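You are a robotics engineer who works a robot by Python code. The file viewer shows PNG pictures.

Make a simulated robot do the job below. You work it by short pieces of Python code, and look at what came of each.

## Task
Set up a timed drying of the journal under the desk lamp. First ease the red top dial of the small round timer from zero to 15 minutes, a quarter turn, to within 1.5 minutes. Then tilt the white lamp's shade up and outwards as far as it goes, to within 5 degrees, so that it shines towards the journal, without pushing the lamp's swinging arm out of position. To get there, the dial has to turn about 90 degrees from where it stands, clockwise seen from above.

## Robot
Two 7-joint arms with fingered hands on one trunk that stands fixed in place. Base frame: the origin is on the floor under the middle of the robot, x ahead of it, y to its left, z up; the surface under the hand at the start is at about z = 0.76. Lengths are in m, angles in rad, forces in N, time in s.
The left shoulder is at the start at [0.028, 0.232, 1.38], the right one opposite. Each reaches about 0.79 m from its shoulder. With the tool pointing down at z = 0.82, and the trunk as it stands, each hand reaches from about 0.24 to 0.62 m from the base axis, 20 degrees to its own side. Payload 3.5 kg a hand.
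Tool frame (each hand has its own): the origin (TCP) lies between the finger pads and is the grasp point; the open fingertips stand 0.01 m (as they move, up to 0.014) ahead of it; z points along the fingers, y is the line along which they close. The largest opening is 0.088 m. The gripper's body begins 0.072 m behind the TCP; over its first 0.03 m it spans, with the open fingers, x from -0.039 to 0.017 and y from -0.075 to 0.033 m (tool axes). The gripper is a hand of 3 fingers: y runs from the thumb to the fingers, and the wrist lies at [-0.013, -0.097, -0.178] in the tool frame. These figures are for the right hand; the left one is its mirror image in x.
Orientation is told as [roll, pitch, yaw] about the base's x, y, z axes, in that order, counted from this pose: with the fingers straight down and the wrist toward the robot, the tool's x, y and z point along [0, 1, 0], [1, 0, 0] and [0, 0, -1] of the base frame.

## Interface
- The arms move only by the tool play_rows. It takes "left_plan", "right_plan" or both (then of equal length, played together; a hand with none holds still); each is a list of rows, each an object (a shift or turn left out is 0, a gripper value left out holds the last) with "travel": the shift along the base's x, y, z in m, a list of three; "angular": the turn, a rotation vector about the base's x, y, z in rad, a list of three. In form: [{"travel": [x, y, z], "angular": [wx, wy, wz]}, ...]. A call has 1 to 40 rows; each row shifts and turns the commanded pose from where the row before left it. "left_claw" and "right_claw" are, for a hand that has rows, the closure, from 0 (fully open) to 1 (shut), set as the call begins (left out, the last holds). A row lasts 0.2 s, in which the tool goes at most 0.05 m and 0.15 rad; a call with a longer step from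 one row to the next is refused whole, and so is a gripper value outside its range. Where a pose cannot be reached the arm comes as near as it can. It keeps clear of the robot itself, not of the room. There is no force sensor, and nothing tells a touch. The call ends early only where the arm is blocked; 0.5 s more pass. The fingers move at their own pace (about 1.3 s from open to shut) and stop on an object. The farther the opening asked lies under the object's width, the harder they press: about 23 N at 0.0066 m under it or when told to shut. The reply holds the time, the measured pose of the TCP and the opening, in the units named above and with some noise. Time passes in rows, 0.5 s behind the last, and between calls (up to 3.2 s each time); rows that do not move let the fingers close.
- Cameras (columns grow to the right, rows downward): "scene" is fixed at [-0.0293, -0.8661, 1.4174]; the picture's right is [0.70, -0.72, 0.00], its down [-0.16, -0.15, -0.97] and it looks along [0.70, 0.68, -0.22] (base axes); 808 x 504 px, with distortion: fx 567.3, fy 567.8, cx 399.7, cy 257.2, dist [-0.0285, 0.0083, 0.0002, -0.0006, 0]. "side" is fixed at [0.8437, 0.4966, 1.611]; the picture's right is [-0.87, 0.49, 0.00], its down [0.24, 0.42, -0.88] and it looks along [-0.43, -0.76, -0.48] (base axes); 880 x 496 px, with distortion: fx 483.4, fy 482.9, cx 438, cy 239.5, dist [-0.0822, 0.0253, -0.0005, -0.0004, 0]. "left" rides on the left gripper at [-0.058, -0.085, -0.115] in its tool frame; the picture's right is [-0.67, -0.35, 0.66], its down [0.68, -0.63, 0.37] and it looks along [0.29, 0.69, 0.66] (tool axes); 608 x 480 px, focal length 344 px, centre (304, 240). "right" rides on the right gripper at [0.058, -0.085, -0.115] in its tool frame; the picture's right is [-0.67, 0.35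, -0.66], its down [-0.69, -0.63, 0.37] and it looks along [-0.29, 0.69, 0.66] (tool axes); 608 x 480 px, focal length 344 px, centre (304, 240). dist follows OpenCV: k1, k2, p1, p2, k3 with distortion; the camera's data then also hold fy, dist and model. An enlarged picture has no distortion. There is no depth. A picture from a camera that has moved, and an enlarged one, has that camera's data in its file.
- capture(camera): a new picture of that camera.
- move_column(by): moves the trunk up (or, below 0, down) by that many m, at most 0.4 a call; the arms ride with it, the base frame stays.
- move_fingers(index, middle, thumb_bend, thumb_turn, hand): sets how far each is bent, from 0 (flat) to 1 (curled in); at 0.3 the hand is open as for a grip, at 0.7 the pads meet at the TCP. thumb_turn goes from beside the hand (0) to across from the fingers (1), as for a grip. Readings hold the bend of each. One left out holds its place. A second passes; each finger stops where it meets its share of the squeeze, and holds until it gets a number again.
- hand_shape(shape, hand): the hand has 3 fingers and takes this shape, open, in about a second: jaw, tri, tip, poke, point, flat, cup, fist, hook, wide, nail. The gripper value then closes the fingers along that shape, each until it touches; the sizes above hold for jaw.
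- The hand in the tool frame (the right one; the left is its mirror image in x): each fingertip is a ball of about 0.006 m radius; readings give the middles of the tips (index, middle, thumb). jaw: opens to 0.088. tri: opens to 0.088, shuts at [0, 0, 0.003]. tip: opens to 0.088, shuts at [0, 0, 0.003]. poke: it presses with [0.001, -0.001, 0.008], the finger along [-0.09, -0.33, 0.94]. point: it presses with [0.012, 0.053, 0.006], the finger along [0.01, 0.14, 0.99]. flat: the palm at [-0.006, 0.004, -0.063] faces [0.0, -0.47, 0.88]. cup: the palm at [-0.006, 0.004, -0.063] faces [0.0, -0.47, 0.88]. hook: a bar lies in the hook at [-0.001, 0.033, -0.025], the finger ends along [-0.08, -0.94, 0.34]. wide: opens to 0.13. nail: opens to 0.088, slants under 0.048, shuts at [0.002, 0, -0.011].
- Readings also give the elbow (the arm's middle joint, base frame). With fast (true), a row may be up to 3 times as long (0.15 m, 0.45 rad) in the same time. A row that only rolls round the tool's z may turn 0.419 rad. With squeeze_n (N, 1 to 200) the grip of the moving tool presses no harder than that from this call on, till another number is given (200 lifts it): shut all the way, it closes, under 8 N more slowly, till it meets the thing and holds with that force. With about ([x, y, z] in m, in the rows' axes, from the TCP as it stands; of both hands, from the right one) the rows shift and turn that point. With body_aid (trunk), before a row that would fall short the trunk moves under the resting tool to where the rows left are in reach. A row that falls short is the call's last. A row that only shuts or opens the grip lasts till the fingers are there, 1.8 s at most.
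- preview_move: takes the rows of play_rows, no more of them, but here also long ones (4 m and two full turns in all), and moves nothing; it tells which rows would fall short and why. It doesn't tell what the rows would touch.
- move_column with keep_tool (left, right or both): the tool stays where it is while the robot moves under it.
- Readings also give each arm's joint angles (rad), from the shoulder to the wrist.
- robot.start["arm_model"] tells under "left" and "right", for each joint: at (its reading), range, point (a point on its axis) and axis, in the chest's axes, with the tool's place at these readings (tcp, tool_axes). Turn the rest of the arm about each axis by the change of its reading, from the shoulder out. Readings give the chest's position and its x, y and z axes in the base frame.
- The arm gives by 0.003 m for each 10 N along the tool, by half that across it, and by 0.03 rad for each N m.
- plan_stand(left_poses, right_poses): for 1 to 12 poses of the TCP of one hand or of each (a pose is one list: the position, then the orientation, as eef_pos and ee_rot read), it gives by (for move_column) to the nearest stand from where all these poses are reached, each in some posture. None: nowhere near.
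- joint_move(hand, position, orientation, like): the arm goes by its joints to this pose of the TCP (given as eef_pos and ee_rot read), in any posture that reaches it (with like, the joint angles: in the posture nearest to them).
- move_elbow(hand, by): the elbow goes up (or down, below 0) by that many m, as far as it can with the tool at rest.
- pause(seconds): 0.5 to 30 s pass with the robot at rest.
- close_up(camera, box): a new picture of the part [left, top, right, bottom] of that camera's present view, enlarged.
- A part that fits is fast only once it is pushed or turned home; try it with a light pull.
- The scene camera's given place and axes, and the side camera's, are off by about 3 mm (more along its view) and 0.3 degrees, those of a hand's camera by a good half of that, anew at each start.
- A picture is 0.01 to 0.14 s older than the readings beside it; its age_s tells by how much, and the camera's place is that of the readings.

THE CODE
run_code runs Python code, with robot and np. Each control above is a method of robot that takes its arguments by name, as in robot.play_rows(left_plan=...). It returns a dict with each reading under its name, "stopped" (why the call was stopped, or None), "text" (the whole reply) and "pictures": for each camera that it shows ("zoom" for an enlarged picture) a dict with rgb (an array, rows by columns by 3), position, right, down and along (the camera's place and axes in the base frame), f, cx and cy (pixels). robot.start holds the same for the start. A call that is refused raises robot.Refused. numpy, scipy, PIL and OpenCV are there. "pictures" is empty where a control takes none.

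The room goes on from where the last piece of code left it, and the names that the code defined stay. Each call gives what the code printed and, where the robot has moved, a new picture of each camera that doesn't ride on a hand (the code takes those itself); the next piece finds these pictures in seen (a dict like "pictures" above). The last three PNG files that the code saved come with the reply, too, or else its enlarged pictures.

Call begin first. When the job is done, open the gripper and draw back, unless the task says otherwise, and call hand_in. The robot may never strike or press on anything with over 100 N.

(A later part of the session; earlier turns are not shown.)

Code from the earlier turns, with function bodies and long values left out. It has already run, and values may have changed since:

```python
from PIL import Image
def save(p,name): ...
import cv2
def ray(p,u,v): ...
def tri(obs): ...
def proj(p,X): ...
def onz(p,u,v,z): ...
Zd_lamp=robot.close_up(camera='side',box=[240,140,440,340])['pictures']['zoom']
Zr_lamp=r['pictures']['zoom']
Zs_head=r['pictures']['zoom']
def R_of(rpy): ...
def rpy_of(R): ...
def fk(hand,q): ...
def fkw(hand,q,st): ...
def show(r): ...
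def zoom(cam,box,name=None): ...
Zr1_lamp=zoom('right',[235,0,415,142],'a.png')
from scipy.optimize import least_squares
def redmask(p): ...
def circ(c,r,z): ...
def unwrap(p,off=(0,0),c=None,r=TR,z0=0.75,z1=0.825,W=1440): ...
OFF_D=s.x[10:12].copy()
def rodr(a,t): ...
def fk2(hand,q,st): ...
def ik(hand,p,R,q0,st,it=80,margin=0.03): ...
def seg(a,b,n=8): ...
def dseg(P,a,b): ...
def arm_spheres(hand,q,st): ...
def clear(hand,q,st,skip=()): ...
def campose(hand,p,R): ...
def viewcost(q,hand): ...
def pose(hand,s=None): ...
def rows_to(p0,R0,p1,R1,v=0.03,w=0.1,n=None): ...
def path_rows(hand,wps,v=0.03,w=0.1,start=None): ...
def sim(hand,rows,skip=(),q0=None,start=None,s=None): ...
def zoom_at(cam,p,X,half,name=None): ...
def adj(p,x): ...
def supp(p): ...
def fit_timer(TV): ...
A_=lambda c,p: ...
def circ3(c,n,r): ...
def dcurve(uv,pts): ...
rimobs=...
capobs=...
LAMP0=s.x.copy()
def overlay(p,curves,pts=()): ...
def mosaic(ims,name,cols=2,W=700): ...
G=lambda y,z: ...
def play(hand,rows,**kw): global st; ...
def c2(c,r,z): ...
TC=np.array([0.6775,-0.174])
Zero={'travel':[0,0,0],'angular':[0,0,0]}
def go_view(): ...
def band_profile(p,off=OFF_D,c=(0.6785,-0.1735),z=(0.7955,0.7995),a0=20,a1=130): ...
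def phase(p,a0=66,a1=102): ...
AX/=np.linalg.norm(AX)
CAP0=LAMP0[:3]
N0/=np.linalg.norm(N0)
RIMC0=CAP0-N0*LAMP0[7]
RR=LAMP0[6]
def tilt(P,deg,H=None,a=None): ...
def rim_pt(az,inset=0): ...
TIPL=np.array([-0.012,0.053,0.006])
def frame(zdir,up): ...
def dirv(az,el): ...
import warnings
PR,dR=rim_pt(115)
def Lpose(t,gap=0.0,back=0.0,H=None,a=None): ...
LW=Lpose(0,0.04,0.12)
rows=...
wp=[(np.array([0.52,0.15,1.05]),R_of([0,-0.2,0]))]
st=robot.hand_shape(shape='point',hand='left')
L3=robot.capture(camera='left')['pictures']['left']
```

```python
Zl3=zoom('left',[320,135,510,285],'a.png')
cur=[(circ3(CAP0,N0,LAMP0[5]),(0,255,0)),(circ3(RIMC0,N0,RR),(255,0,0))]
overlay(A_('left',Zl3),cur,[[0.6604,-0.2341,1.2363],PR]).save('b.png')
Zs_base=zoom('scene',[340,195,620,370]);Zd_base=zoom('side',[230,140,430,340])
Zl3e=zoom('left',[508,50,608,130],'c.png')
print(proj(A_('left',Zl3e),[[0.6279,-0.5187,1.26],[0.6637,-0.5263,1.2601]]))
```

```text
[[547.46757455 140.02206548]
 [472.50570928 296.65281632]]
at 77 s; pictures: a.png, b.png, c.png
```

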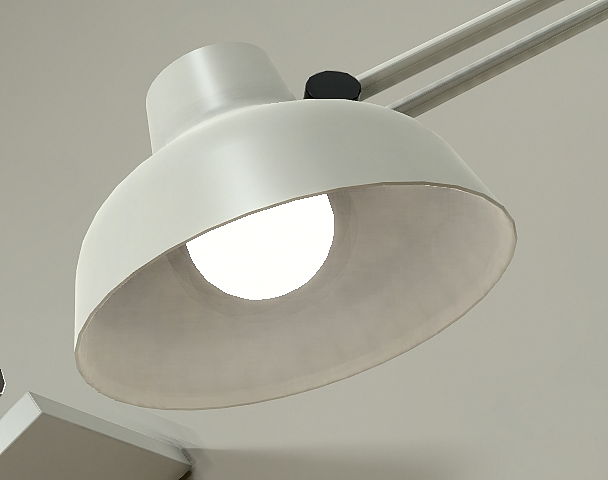

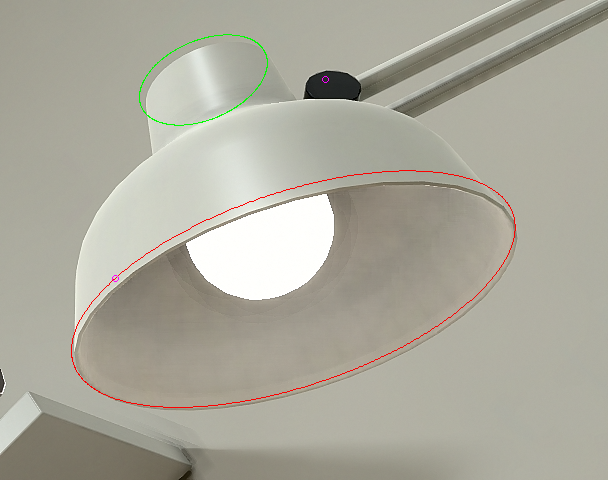

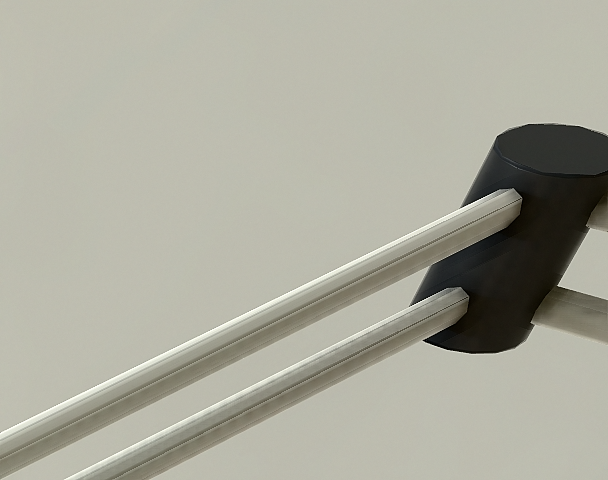

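```python
def go_grip(y=62,z=0.8095):
    rows=path_rows('right',[(np.array([0.62,-0.27,0.868]),R_of([0,0.25,-0.45])),(np.array([0.64,-0.21,0.862]),R_of([0,0,np.radians(30)])),G(y,0.855)],v=0.03,w=0.13)
    sim('right',rows);play('right',rows,right_claw=0.0)
    play('right',path_rows('right',[G(y,z)],v=0.012))
    p,R=pose('right')
    if np.linalg.norm(p-G(y,z)[0])>0.0012: play('right',path_rows('right',[G(y,z)],v=0.012))
go_grip()
play('right',[Zero]*6,right_claw=1.0,squeeze_n=15)
print(st['right_fingertips'])
play('right',[{'travel':[0,0,-0.001],'angular':[0,0,0]}]*3)
print(st['right_fingertips'])
R12=robot.capture(camera='right')['pictures']['right'];save(R12,'a.png')
Zd12=zoom('side',[300,390,400,470],'b.png')
Image.fromarray(unwrap(Zd12,OFF_D,c=[0.6785,-0.1735])).save('c.png')
```

```text
21 rows; err 0.0001 q [ 1.9   1.19 -1.    1.42  2.31 -1.49  0.04] {'bottle': 0.086, 'timer': 0.015, 'sponge': 0.045, 'gun': 0.096, 'shade': 0.044, 'cap': 0.074, 'uarm': 0.095, 'larm': 0.1, 'desk': 0.035}
t 84.7 right [ 0.6796 -0.1738  0.8552] [ 0.2 -0.3 61.7] w 0.0807 q [ 1.88  1.18 -0.92  1.43  2.3  -1.55  0.09]
t 86.0 right [ 0.677  -0.1734  0.8084] [-0.2 -0.2 62. ] w 0.0807 q [ 1.78  1.19 -0.91  1.49  2.21 -1.45  0.04]
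t 86.7 right [ 0.6774 -0.1738  0.8107] [ 0.2  0.2 62.1] w 0.0807 q [ 1.78  1.18 -0.92  1.48  2.22 -1.46  0.04]
t 89.0 right [ 0.6775 -0.174   0.8106] [ 0.2  0.2 62.1] w 0.0544 q [ 1.78  1.18 -0.92  1.48  2.22 -1.46  0.04]
[[0.0067, 0.0318, 0.0026], [-0.0093, 0.0314, 0.0031], [0.0, -0.0366, 0.0035]]
t 89.8 right [ 0.6771 -0.1746  0.8099] [ 0.1  0.1 62.1] w 0.0543 q [ 1.78  1.18 -0.91  1.48  2.22 -1.46  0.04]
[[0.0067, 0.0318, 0.0026], [-0.0093, 0.0314, 0.0031], [0.0, -0.0366, 0.0035]]
at 90 s; pictures: scene, side, a.png, b.png, c.png
```

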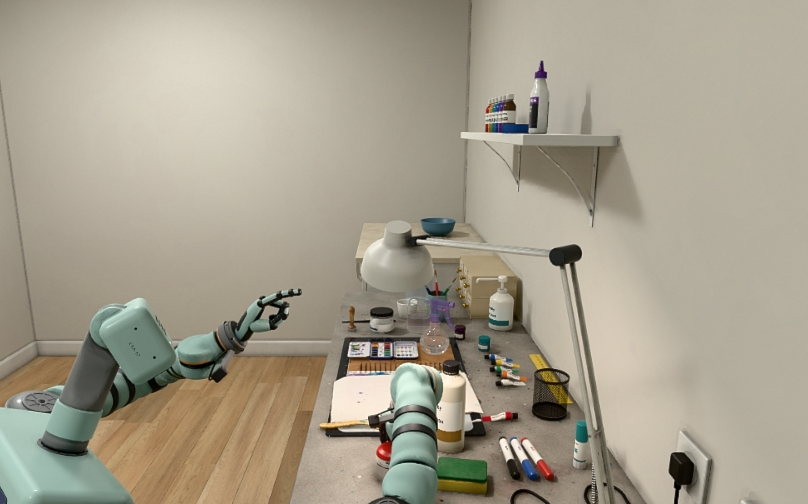

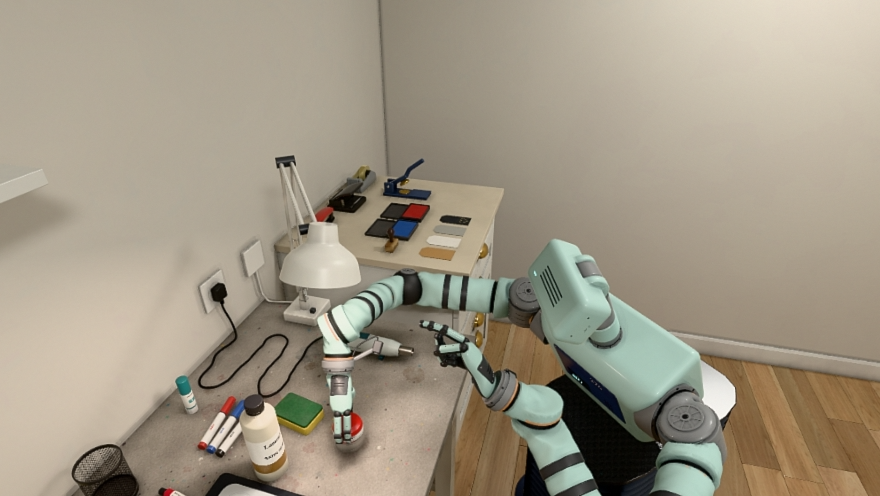

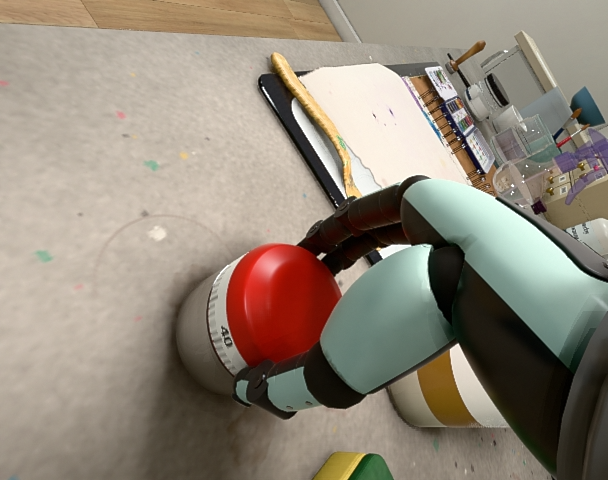

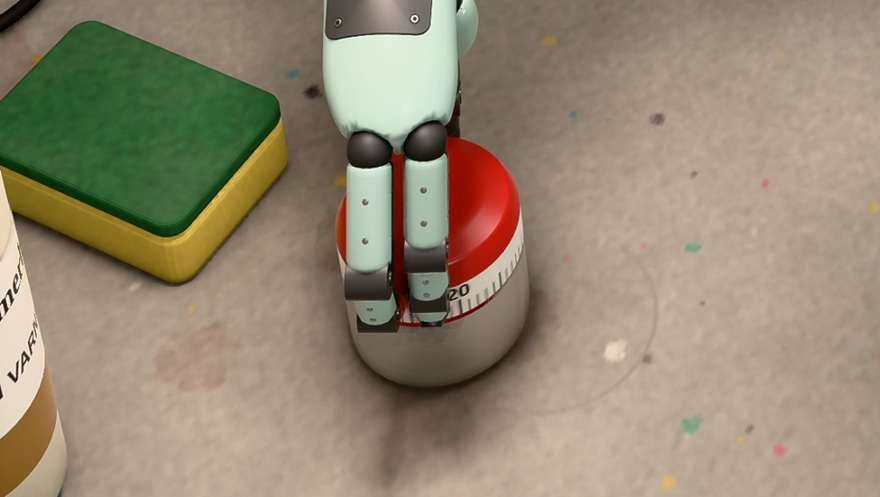

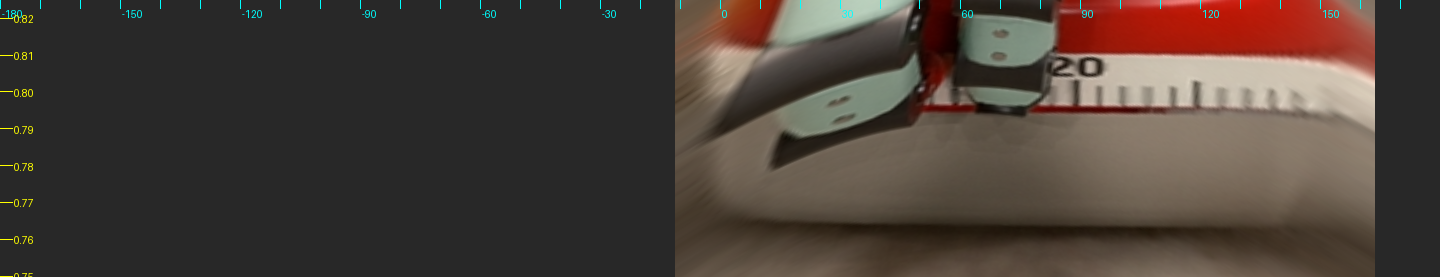

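```python
def grip_center():
    t=np.array(st['right_fingertips'])[:,:2]
    y=0.5*((t[0,1]+t[1,1])/2+0.0008+t[2,1]);return np.array([0,y,0])
p,R=pose('right');ab=R@grip_center();print(ab)
play('right',[{'travel':[0,0,0],'angular':[0,0,-np.radians(4)]}]*12,about=ab.tolist())
Zd13=zoom('side',[300,390,400,470]);t13=st['t']
play('right',[{'travel':[0,0,0.0025],'angular':[0,0,0]}])
play('right',[Zero],right_claw=0.0)
go_view()
R14=robot.capture(camera='right')['pictures']['right']
Z14=zoom_at('right',R14,[*TC,0.795],90,'b.png');t14=st['t']
Zd14=zoom('side',[300,390,400,470])
Image.fromarray(np.vstack([unwrap(Z14,c=[0.6755,-0.174]),unwrap(Zd13,OFF_D,c=[0.678,-0.175]),unwrap(Zd14,OFF_D,c=[0.678,-0.175])])).save('c.png')
```

```text
[-9.82371256e-04 -1.85605201e-03  4.19999720e-06]
t 92.7 right [ 0.6775 -0.1764  0.8097] [ 0.3 -0.1 14.2] w 0.0543 q [ 1.9   1.25 -1.12  1.77  1.68 -1.43  1.19]
t 93.1 right [ 0.6775 -0.1765  0.81  ] [ 0.1  0.3 14.2] w 0.0543 q [ 1.9   1.25 -1.13  1.76  1.7  -1.44  1.19]
t 94.4 right [ 0.6776 -0.1764  0.8095] [ 0.1  0.3 14.2] w 0.0824 q [ 1.9   1.25 -1.13  1.76  1.7  -1.44  1.19]
t 95.7 right [ 0.6784 -0.1725  0.8557] [ 0.1 -0.1 14.2] w 0.0823 q [ 2.    1.24 -1.11  1.72  1.8  -1.54  1.19]
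16 rows; err 0.0001 q [ 2.17  1.07 -1.49  0.62  2.83 -2.36  2.24] {'bottle': 0.06, 'timer': 0.023, 'sponge': 0.043, 'gun': 0.116, 'shade': 0.045, 'cap': 0.075, 'uarm': 0.095, 'larm': 0.094, 'desk': 0.033}
t 100.1 right [ 0.6947 -0.3237  0.8542] [ -5.8  48.7 -77.2] w 0.0823 q [ 2.19  1.1  -1.54  0.67  2.85 -2.33  2.24]
at 100 s; pictures: scene, side, b.png, c.png
```

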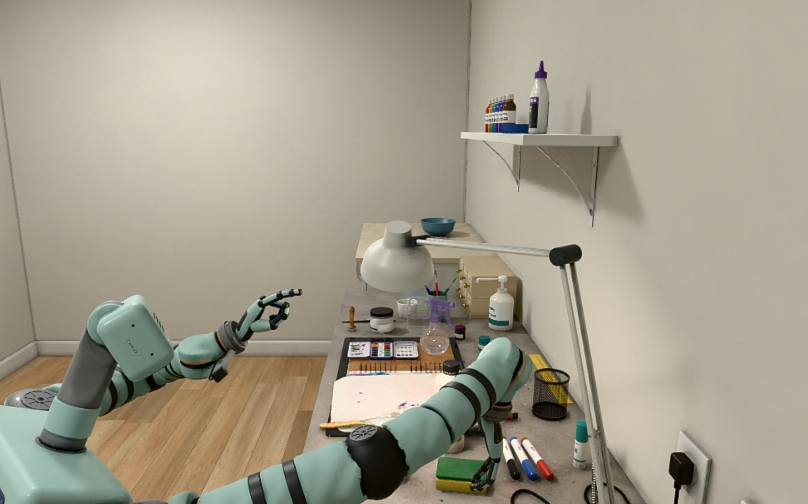

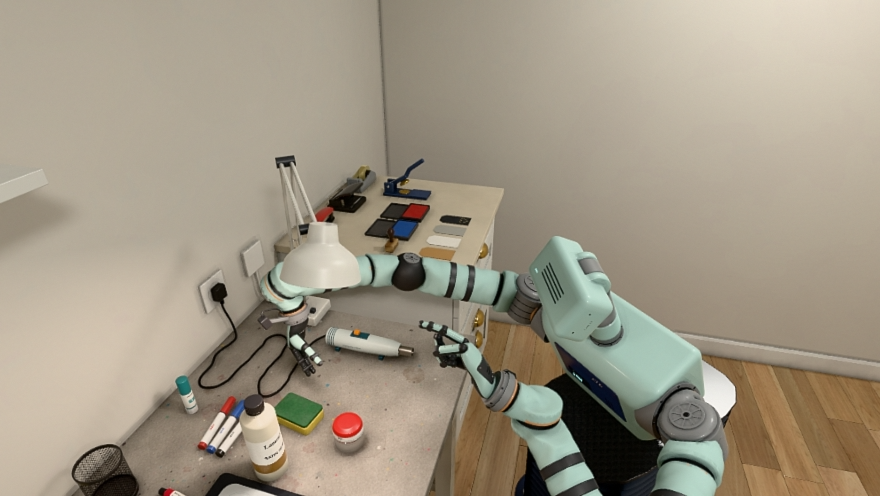

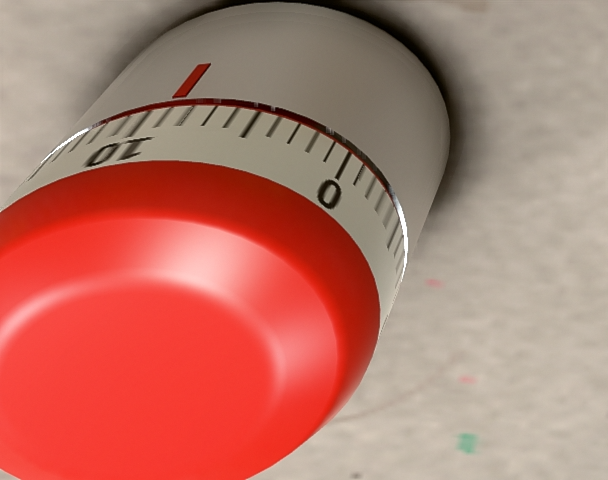

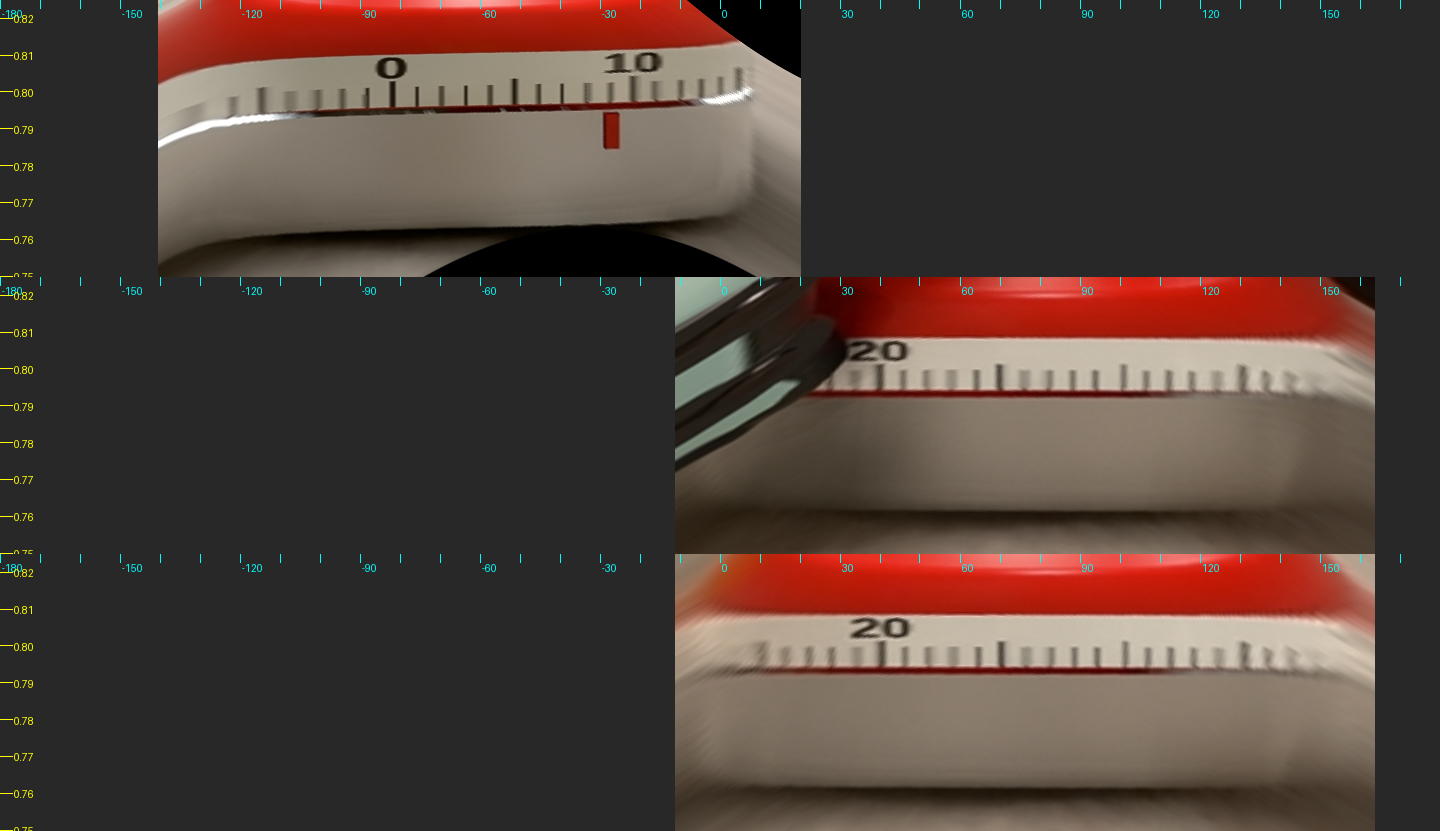

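```python
rimobs2=rimobs+[('left',Zl3,[(75,355),(185,240),(300,196),(400,182),(480,193),(517,238),(480,300),(400,355),(300,393),(190,410),(110,396)])]
capobs2=capobs+[('left',Zl3,[(146,100),(175,61),(230,42),(262,51)])]
allv={}
for cam,p,_ in rimobs2+capobs2: allv.setdefault(id(p),len(allv))
hobs=[('scene',Zs_head,(412,196)),('right',Zr_lamp,(362,279)),('right',Zr1_lamp,(447,290)),('left',Zl3,(333,85))]
def res(x):
    c=x[:3];n=np.array([x[3],x[4],1]);n/=np.linalg.norm(n);e=[]
    of=x[11:].reshape(-1,2)
    for obs,cc,r in((capobs2,c,x[5]),(rimobs2,c-n*x[7],x[6])):
        P=circ3(cc,n,r)
        for cam,p,pts in obs:e.append(dcurve(proj(A_(cam,p),P)+of[allv[id(p)]]*p['f'],pts)/p['f']*1000)
    for cam,p,uv in hobs:e.append((proj(A_(cam,p),x[8:11])[0]+of[allv[id(p)]]*p['f']-uv)/p['f']*1000)
    e.append(x[11:]/0.003)
    return np.concatenate(e)
s=least_squares(res,np.r_[LAMP0,0.66,-0.234,1.236,np.zeros(2*len(allv))],x_scale=0.01,loss='soft_l1');print(s.x.round(4).tolist(),np.abs(s.fun).max(),s.fun.std())
LAMP1=s.x.copy();OF=s.x[11:].reshape(-1,2)
CAP0=LAMP1[:3];N0=np.array([LAMP1[3],LAMP1[4],1]);N0/=np.linalg.norm(N0);RIMC0=CAP0-N0*LAMP1[7];RR=LAMP1[6];RC=LAMP1[5]
HN=LAMP1[8:11];H0=HN+AX*0.0175;PR,dR=rim_pt(115);print(N0,H0,PR)
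LOFF={'scene':OF[allv[id(Zs_head)]],'side':OF[allv[id(Zd_lamp)]],'left':OF[allv[id(Zl3)]],'right':np.zeros(2)}
def LP(cam,p):
    q=A_(cam,p);q['cx']=q['cx']+LOFF[cam][0]*q['f'];q['cy']=q['cy']+LOFF[cam][1]*q['f'];return q
def curves(t,H=None,a=None,d=0):
    return [tilt(circ3(CAP0,N0,RC),t,H,a)+d,tilt(circ3(RIMC0,N0,RR),t,H,a)+d]
def grads(p,sig):
    g=cv2.GaussianBlur(np.asarray(p['rgb']).astype(np.float32),(0,0),sig)
    return cv2.Sobel(g,cv2.CV_32F,1,0)/8,cv2.Sobel(g,cv2.CV_32F,0,1)/8
def escore(p,G_,P):
    uv=proj(p,P[::4]).astype(np.float32);t=np.roll(uv,-1,0)-np.roll(uv,1,0);n=np.stack([-t[:,1],t[:,0]],1);n/=np.linalg.norm(n,axis=1)[:,None]+1e-9
    gx=cv2.remap(G_[0],uv[None,:,0],uv[None,:,1],cv2.INTER_LINEAR)[0];gy=cv2.remap(G_[1],uv[None,:,0],uv[None,:,1],cv2.INTER_LINEAR)[0]
    along=np.linalg.norm(gx*n[:,:1]+gy*n[:,1:],axis=1);cross=np.linalg.norm(-gx*n[:,1:]+gy*n[:,:1],axis=1)
    return np.clip(along-cross,0,4).mean()
def est_tilt(cam,p,t0,span=12,H=None,a=None):
    q=LP(cam,p);G_=grads(p,2.0 if cam!='left' else 1.2);ts=np.arange(t0-span,t0+span,0.25)
    sc=[sum(escore(q,G_,P) for P in curves(t,H,a)) for t in ts];i=int(np.argmax(sc));return float(ts[i]),round(float(sc[i]),2)
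SB=[340,195,620,370];DB=[230,140,430,340]
def track(base,cur,X,cam,half=22,sr=30,dx=0):
    u,v=proj(LP(cam,base),X)[0].round().astype(int);u+=dx
    g=lambda p:cv2.cvtColor(np.asarray(p['rgb']).astype(np.uint8),cv2.COLOR_RGB2GRAY).astype(np.float32)
    T=g(base)[v-half:v+half,u-half:u+half];u0,v0=max(u-half-sr,0),max(v-half-sr,0);I=g(cur)[v0:v+half+sr,u0:u+half+sr]
    m=cv2.matchTemplate(I,T,cv2.TM_CCOEFF_NORMED);j,i=np.unravel_index(m.argmax(),m.shape)
    sub=lambda a,b,c:0.5*(a-c)/(a-2*b+c)
    di=sub(*m[j,i-1:i+2]) if 0<i<m.shape[1]-1 else 0;dj=sub(*m[j-1:j+2,i]) if 0<j<m.shape[0]-1 else 0
    k=np.linalg.norm(np.array(X)-base['position'])/base['f']*1000
    return [round(float((i+di+u0-(u-half))*k),1),round(float((j+dj+v0-(v-half))*k),1),round(float(m.max()),2)]
ELB=np.array([0.646,-0.5225,1.26])
zs=zoom('scene',SB);zd=zoom('side',DB);l=robot.capture(camera='left')['pictures']['left']
print(est_tilt('scene',zs,0),est_tilt('side',zd,0),est_tilt('left',l,0))
print(track(Zs_base,zs,H0,'scene',half=18,dx=4),track(Zs_base,zs,ELB,'scene',half=40),track(Zd_base,zd,ELB,'side',half=35))
cols=[(0,255,0),(255,0,0)]
mosaic([overlay(LP(c,p),list(zip(curves(0),cols))+[(curves(30)[1],(0,0,255))],[H0,HN,PR]) for c,p in(('scene',zs),('side',zd),('left',l),('left',Zl3))],'a.png')
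```

```text
[0.6648, -0.1991, 1.2565, -0.2606, -0.2727, 0.0221, 0.0663, 0.0907, 0.661, -0.2338, 1.2359, -0.0002, -0.0012, 0.0016, -0.0007, -0.0016, 0.0006, 0.0038, 0.0035, 0.0019, 0.0019, 0.0064, 0.0025] 6.583127219552197 1.1224421421174413
[-0.24383234 -0.25512346  0.93565903] [ 0.67834848 -0.23598411  1.23585006] [ 0.65653252 -0.11755423  1.17965939]
(1.25, 6.29) (0.5, 5.24) (-0.25, 6.49)
[-0.0, -0.0, 1.0] [-0.0, -0.0, 1.0] [-0.0, 0.0, 1.0]
at 100 s; pictures: a.png
```

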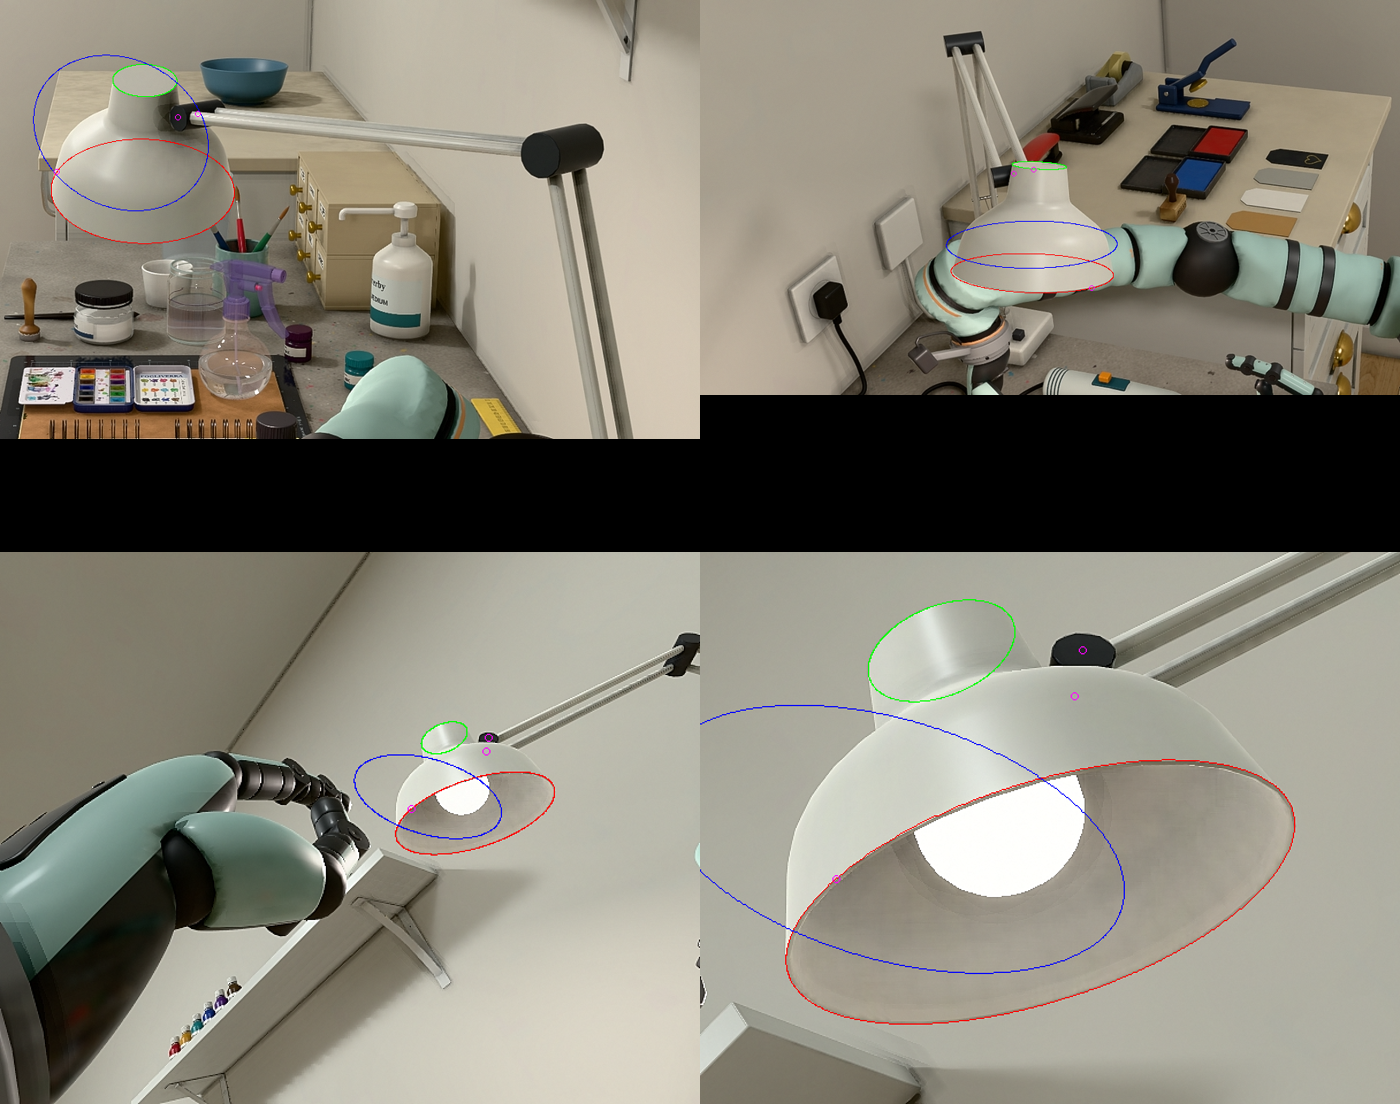

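```python
TC=np.array([0.677,-0.176])
go_grip()
play('right',[Zero]*5,right_claw=1.0,squeeze_n=15)
print(st['right_fingertips'])
play('right',[{'travel':[0,0,-0.001],'angular':[0,0,0]}]*3)
now=9.0-(st['t']-t14)/60;ang=(15.75-now)*6+0.4;print('now',now,'turn',ang)
p,R=pose('right');ab=R@grip_center();print(ab)
play('right',[{'travel':[0,0,0],'angular':[0,0,-np.radians(ang/11)]}]*11,about=ab.tolist());TSET=st['t']
Zd15=zoom('side',[300,390,400,470])
play('right',[{'travel':[0,0,0.0025],'angular':[0,0,0]}])
play('right',[Zero],right_claw=0.0)
go_view()
R16=robot.capture(camera='right')['pictures']['right']
Z16=zoom_at('right',R16,[*TC,0.795],90,'b.png');t16=st['t']
Zd16=zoom('side',[300,390,400,470])
Image.fromarray(np.vstack([unwrap(Z16,c=[0.675,-0.175]),unwrap(Zd15,OFF_D,c=[0.678,-0.175]),unwrap(Zd16,OFF_D,c=[0.678,-0.175])])).save('c.png')
```

```text
21 rows; err 0.0001 q [ 1.87  1.18 -0.93  1.42  2.29 -1.53  0.06] {'bottle': 0.087, 'timer': 0.015, 'sponge': 0.044, 'gun': 0.089, 'shade': 0.043, 'cap': 0.073, 'uarm': 0.094, 'larm': 0.103, 'desk': 0.037}
t 105.4 right [ 0.6792 -0.1788  0.8538] [ 0.3  0.2 61.8] w 0.0823 q [ 1.86  1.18 -0.92  1.42  2.3  -1.55  0.07]
t 106.6 right [ 0.6769 -0.1735  0.8104] [-0.2 -0.3 62.2] w 0.0823 q [ 1.75  1.18 -0.91  1.49  2.2  -1.44  0.02]
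t 107.0 right [ 0.6767 -0.1767  0.8094] [-0.2  0.2 61.7] w 0.0823 q [ 1.75  1.18 -0.91  1.48  2.2  -1.44  0.03]
t 109.2 right [ 0.6767 -0.1765  0.8093] [-0.2  0.2 61.7] w 0.0621 q [ 1.75  1.18 -0.91  1.48  2.2  -1.44  0.03]
[[0.0051, 0.038, 0.005], [-0.0091, 0.0363, 0.0039], [0.0009, -0.0314, 0.0025]]
t 110.1 right [ 0.6752 -0.1766  0.8091] [-0.2  0.2 61.7] w 0.0621 q [ 1.75  1.18 -0.91  1.49  2.2  -1.44  0.03]
now 8.833333333333334 turn 41.9
[ 1.74507477e-03  3.23422595e-03 -1.10249835e-05]
t 112.7 right [ 0.673  -0.1749  0.8085] [ 0.   0.1 20.2] w 0.0574 q [ 1.86  1.26 -1.08  1.77  1.71 -1.39  1.05]
t 113.1 right [ 0.6736 -0.1735  0.8076] [ 0.1  0.2 20.2] w 0.057 q [ 1.86  1.26 -1.08  1.78  1.72 -1.4   1.06]
t 118.3 right [ 0.6736 -0.1745  0.8089] [ 0.1  0.1 20.2] w 0.0817 q [ 1.86  1.26 -1.08  1.78  1.72 -1.4   1.06]
t 119.5 right [ 0.6758 -0.1768  0.8558] [ 0.1  0.1 20.2] w 0.0817 q [ 1.95  1.26 -1.06  1.71  1.83 -1.5   1.04]
16 rows; err 0.0001 q [ 2.17  1.08 -1.51  0.63  2.83 -2.35  2.23] {'bottle': 0.063, 'timer': 0.021, 'sponge': 0.044, 'gun': 0.118, 'shade': 0.045, 'cap': 0.075, 'uarm': 0.095, 'larm': 0.094, 'desk': 0.033}
t 123.8 right [ 0.6968 -0.324   0.8535] [ -6.1  48.8 -77.4] w 0.0817 q [ 2.18  1.07 -1.53  0.62  2.85 -2.35  2.23]
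at 124 s; pictures: scene, side, b.png, c.png
```

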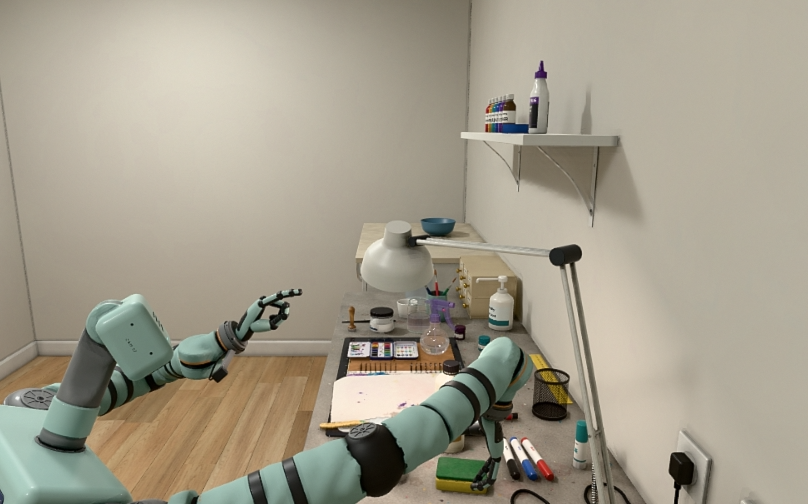

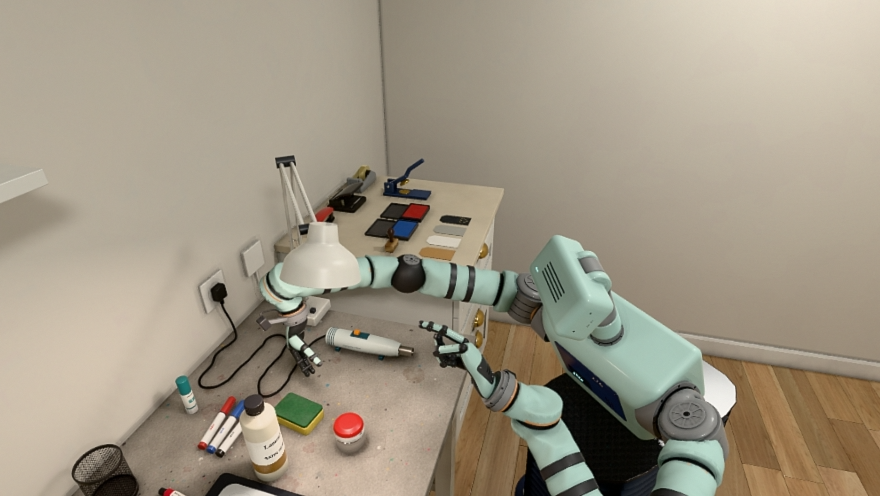

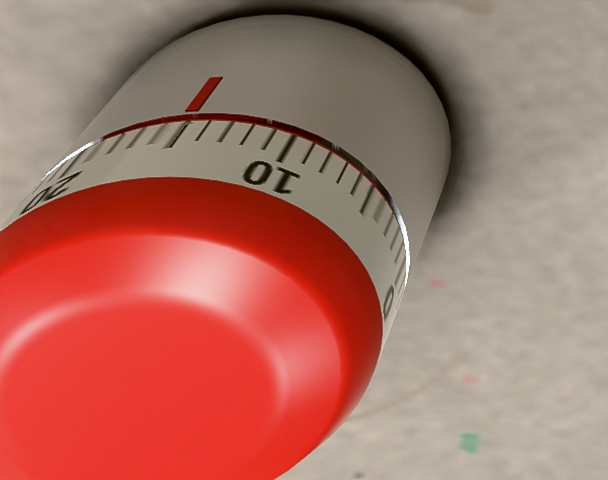

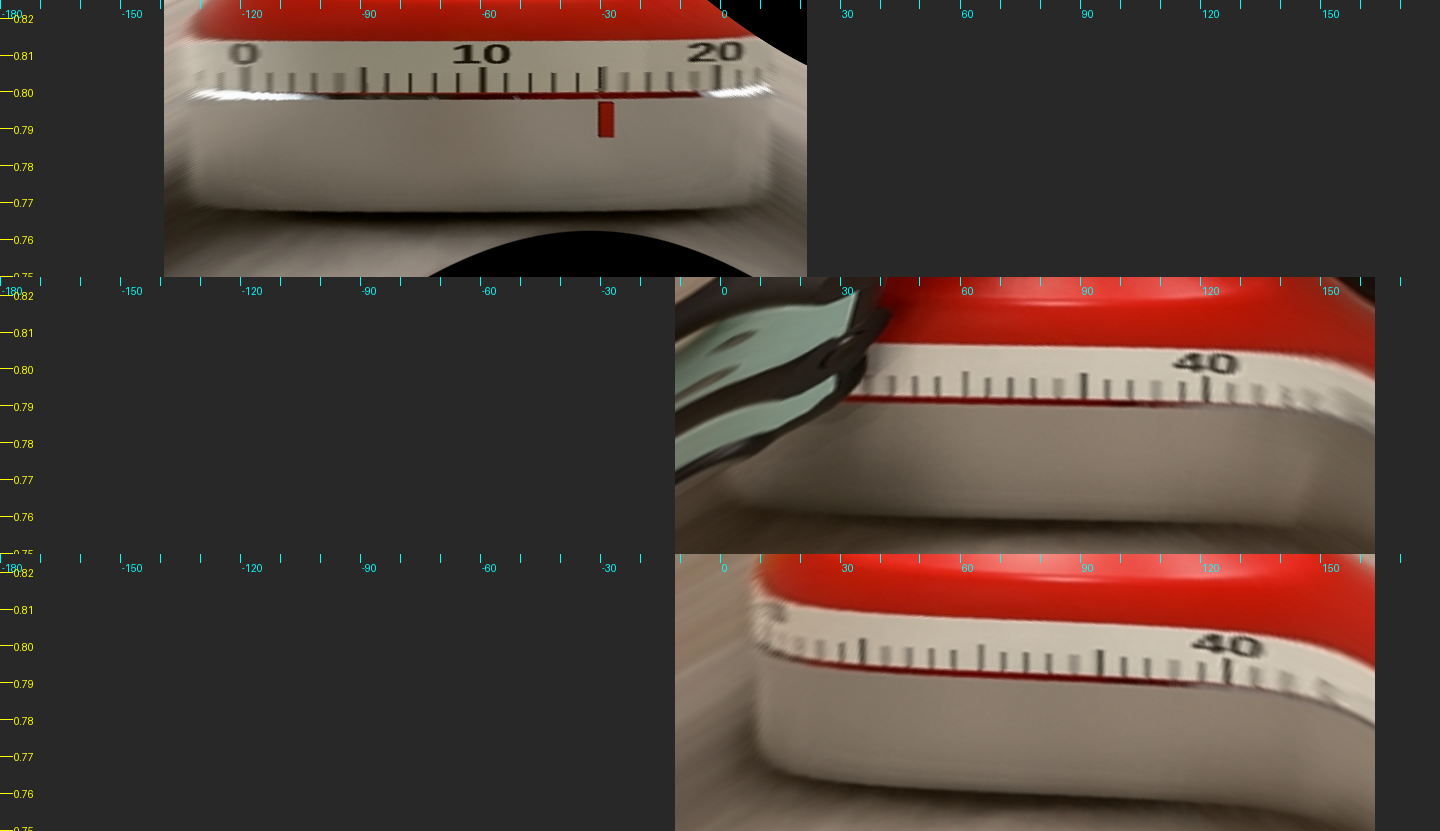

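```python
def look(t0,name='a.png',span=12,pic=True):
    zs=zoom('scene',SB);zd=zoom('side',DB);l=robot.capture(camera='left')['pictures']['left']
    o=dict(scene=est_tilt('scene',zs,t0,span),side=est_tilt('side',zd,t0,span),left=est_tilt('left',l,t0,span),
      hinge=track(Zs_base,zs,H0,'scene',half=18,dx=4),elb=track(Zs_base,zs,ELB,'scene',half=40),elbD=track(Zd_base,zd,ELB,'side',half=35))
    print('t',st['t'],'cmd',t0,o,'tip',st['left_fingertips'][0],st['left_bend'][0])
    if pic:
        t=o['scene'][0];z2=zoom('scene',[330,200,470,310])
        mosaic([overlay(LP(c,p),list(zip(curves(t),cols)),[HN]) for c,p in(('scene',z2),('side',zd),('left',l),('scene',zs))],name)
    return o,(zs,zd,l)
rows=path_rows('left',[Lpose(0,0.03,0.02),Lpose(0,0.011)],v=0.02,w=0.1)
play('left',rows);LC=Lpose(0,0.011);print(LC[0])
o,pics=look(0)
```

```text
t 128.8 left [ 0.6662 -0.1099  1.1126] [  2.2 -84.1 -44.3] w 0.0806 q [ 1.94  0.67 -0.84  1.71 -0.11 -0.75  1.74]
[ 0.66638625 -0.11049428  1.11024751]
t 128.8 cmd 0 {'scene': (1.25, 6.31), 'side': (0.25, 5.26), 'left': (1.75, 4.3), 'hinge': [-0.0, -0.0, 1.0], 'elb': [-0.0, -0.0, 1.0], 'elbD': [-0.0, 0.0, 1.0]} tip [-0.0109, 0.0533, -0.0004] 0.29
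at 130 s; pictures: scene, side, a.png
```

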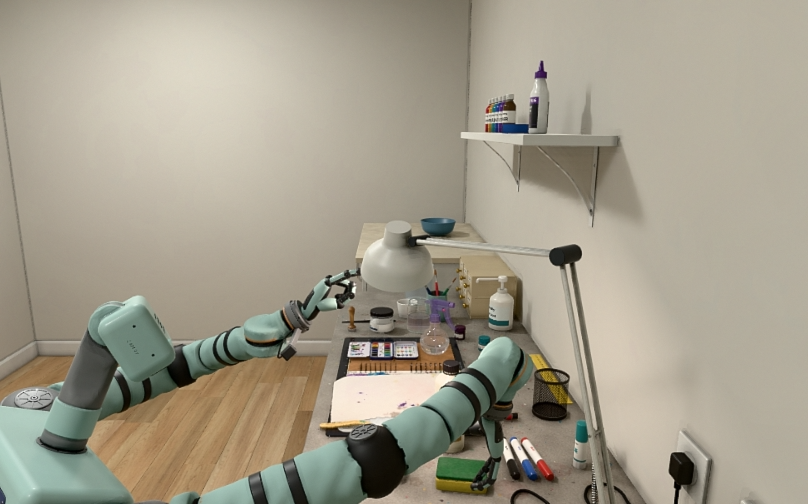

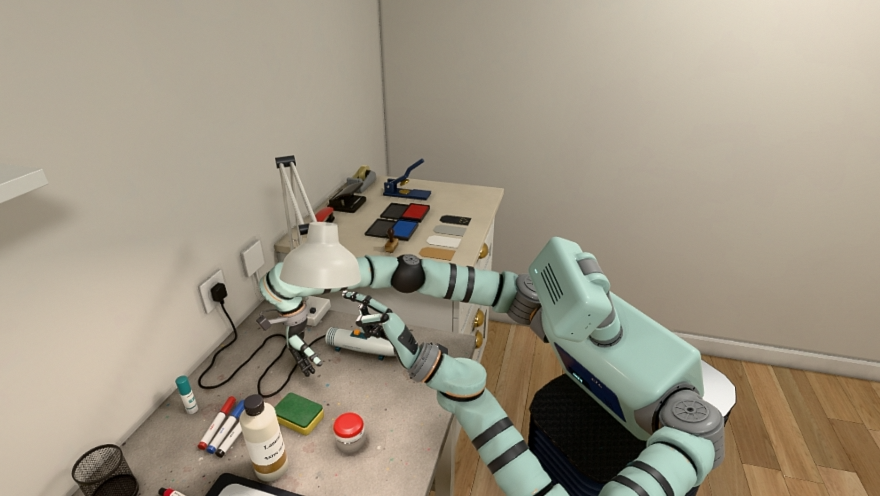

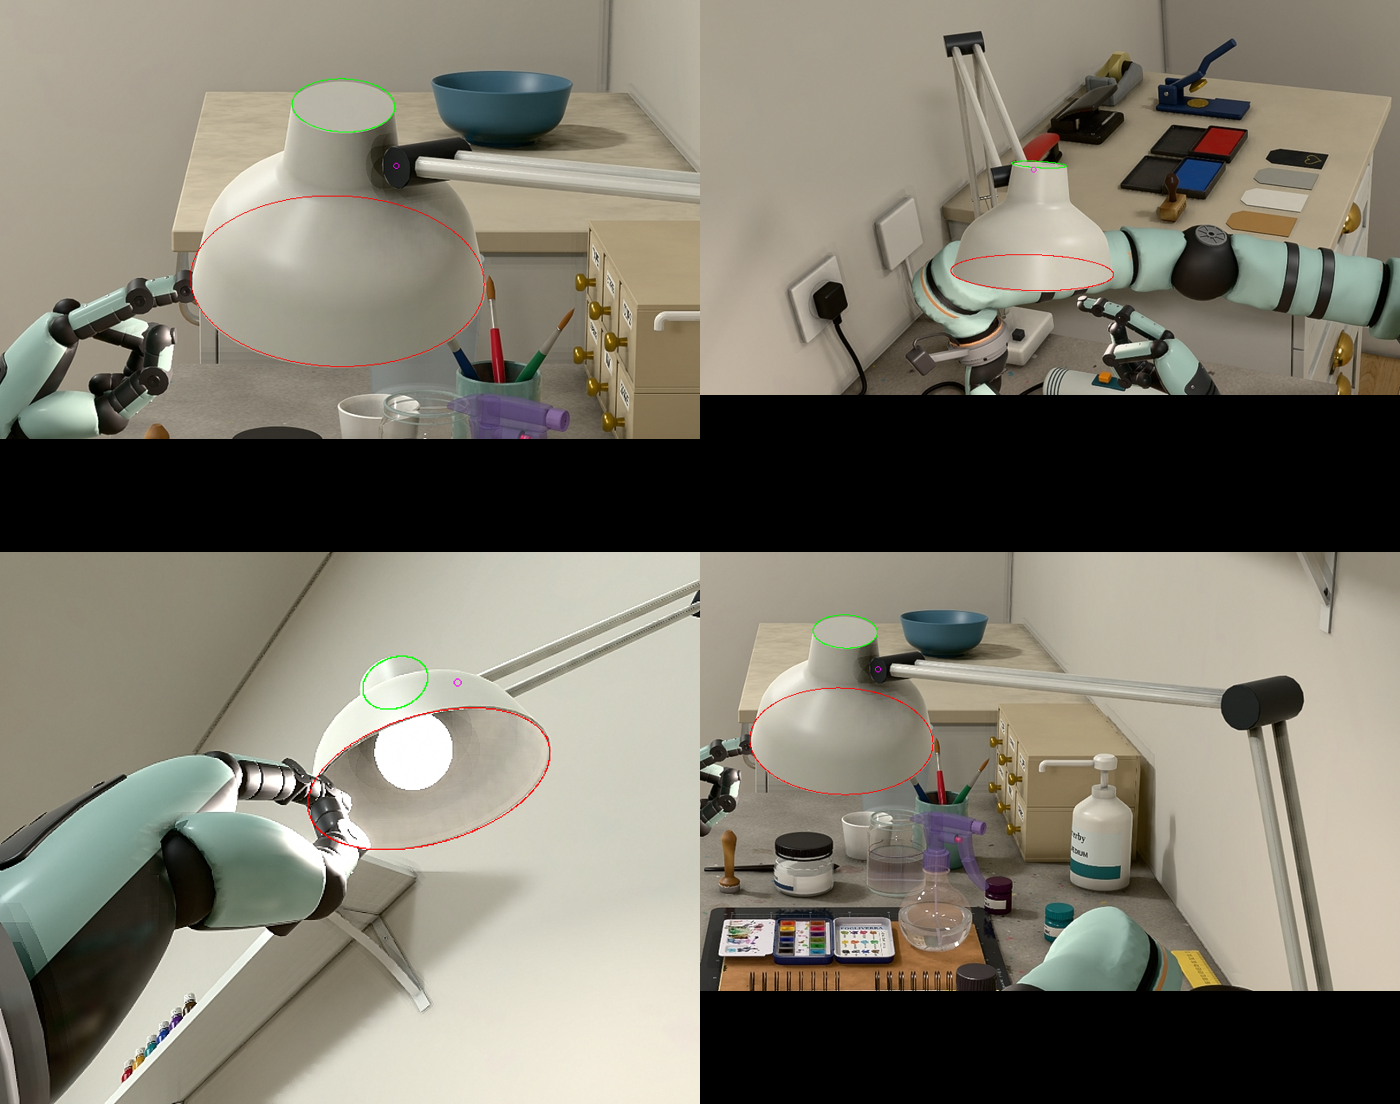

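```python
def lmove(T,v=0.006):
    global st,LC
    rows=rows_to(LC[0],LC[1],T[0],T[1],v=v,w=0.05)
    st=robot.play_rows(left_plan=rows);LC=T
    if st['stopped']:print('STOPPED',st['stopped'])
    print('  pos err mm',((np.array(st['left_eef_pos'])-T[0])*1000).round(1))
lmove(Lpose(3));o,pics=look(3,pic=False)
if max(map(abs,o['hinge'][:2]))<2:
    lmove(Lpose(7))
o,pics=look(7)
```

```text
pos err mm [-0.8  1.6  2.4]
t 132.7 cmd 3 {'scene': (2.0, 6.29), 'side': (1.5, 5.18), 'left': (2.5, 4.58), 'hinge': [-0.1, 0.0, 1.0], 'elb': [-0.0, 0.0, 1.0], 'elbD': [0.0, -0.0, 1.0]} tip [-0.0109, 0.048, 0.0006] 0.33
  pos err mm [-0.6  3.   0.5]
t 134.3 cmd 7 {'scene': (7.5, 5.03), 'side': (8.0, 4.49), 'left': (16.0, 2.85), 'hinge': [-1.5, 0.2, 0.97], 'elb': [-0.4, 0.1, 1.0], 'elbD': [0.8, -0.0, 1.0]} tip [-0.0119, 0.0541, -0.0004] 0.28
at 135 s; pictures: scene, side, a.png
```

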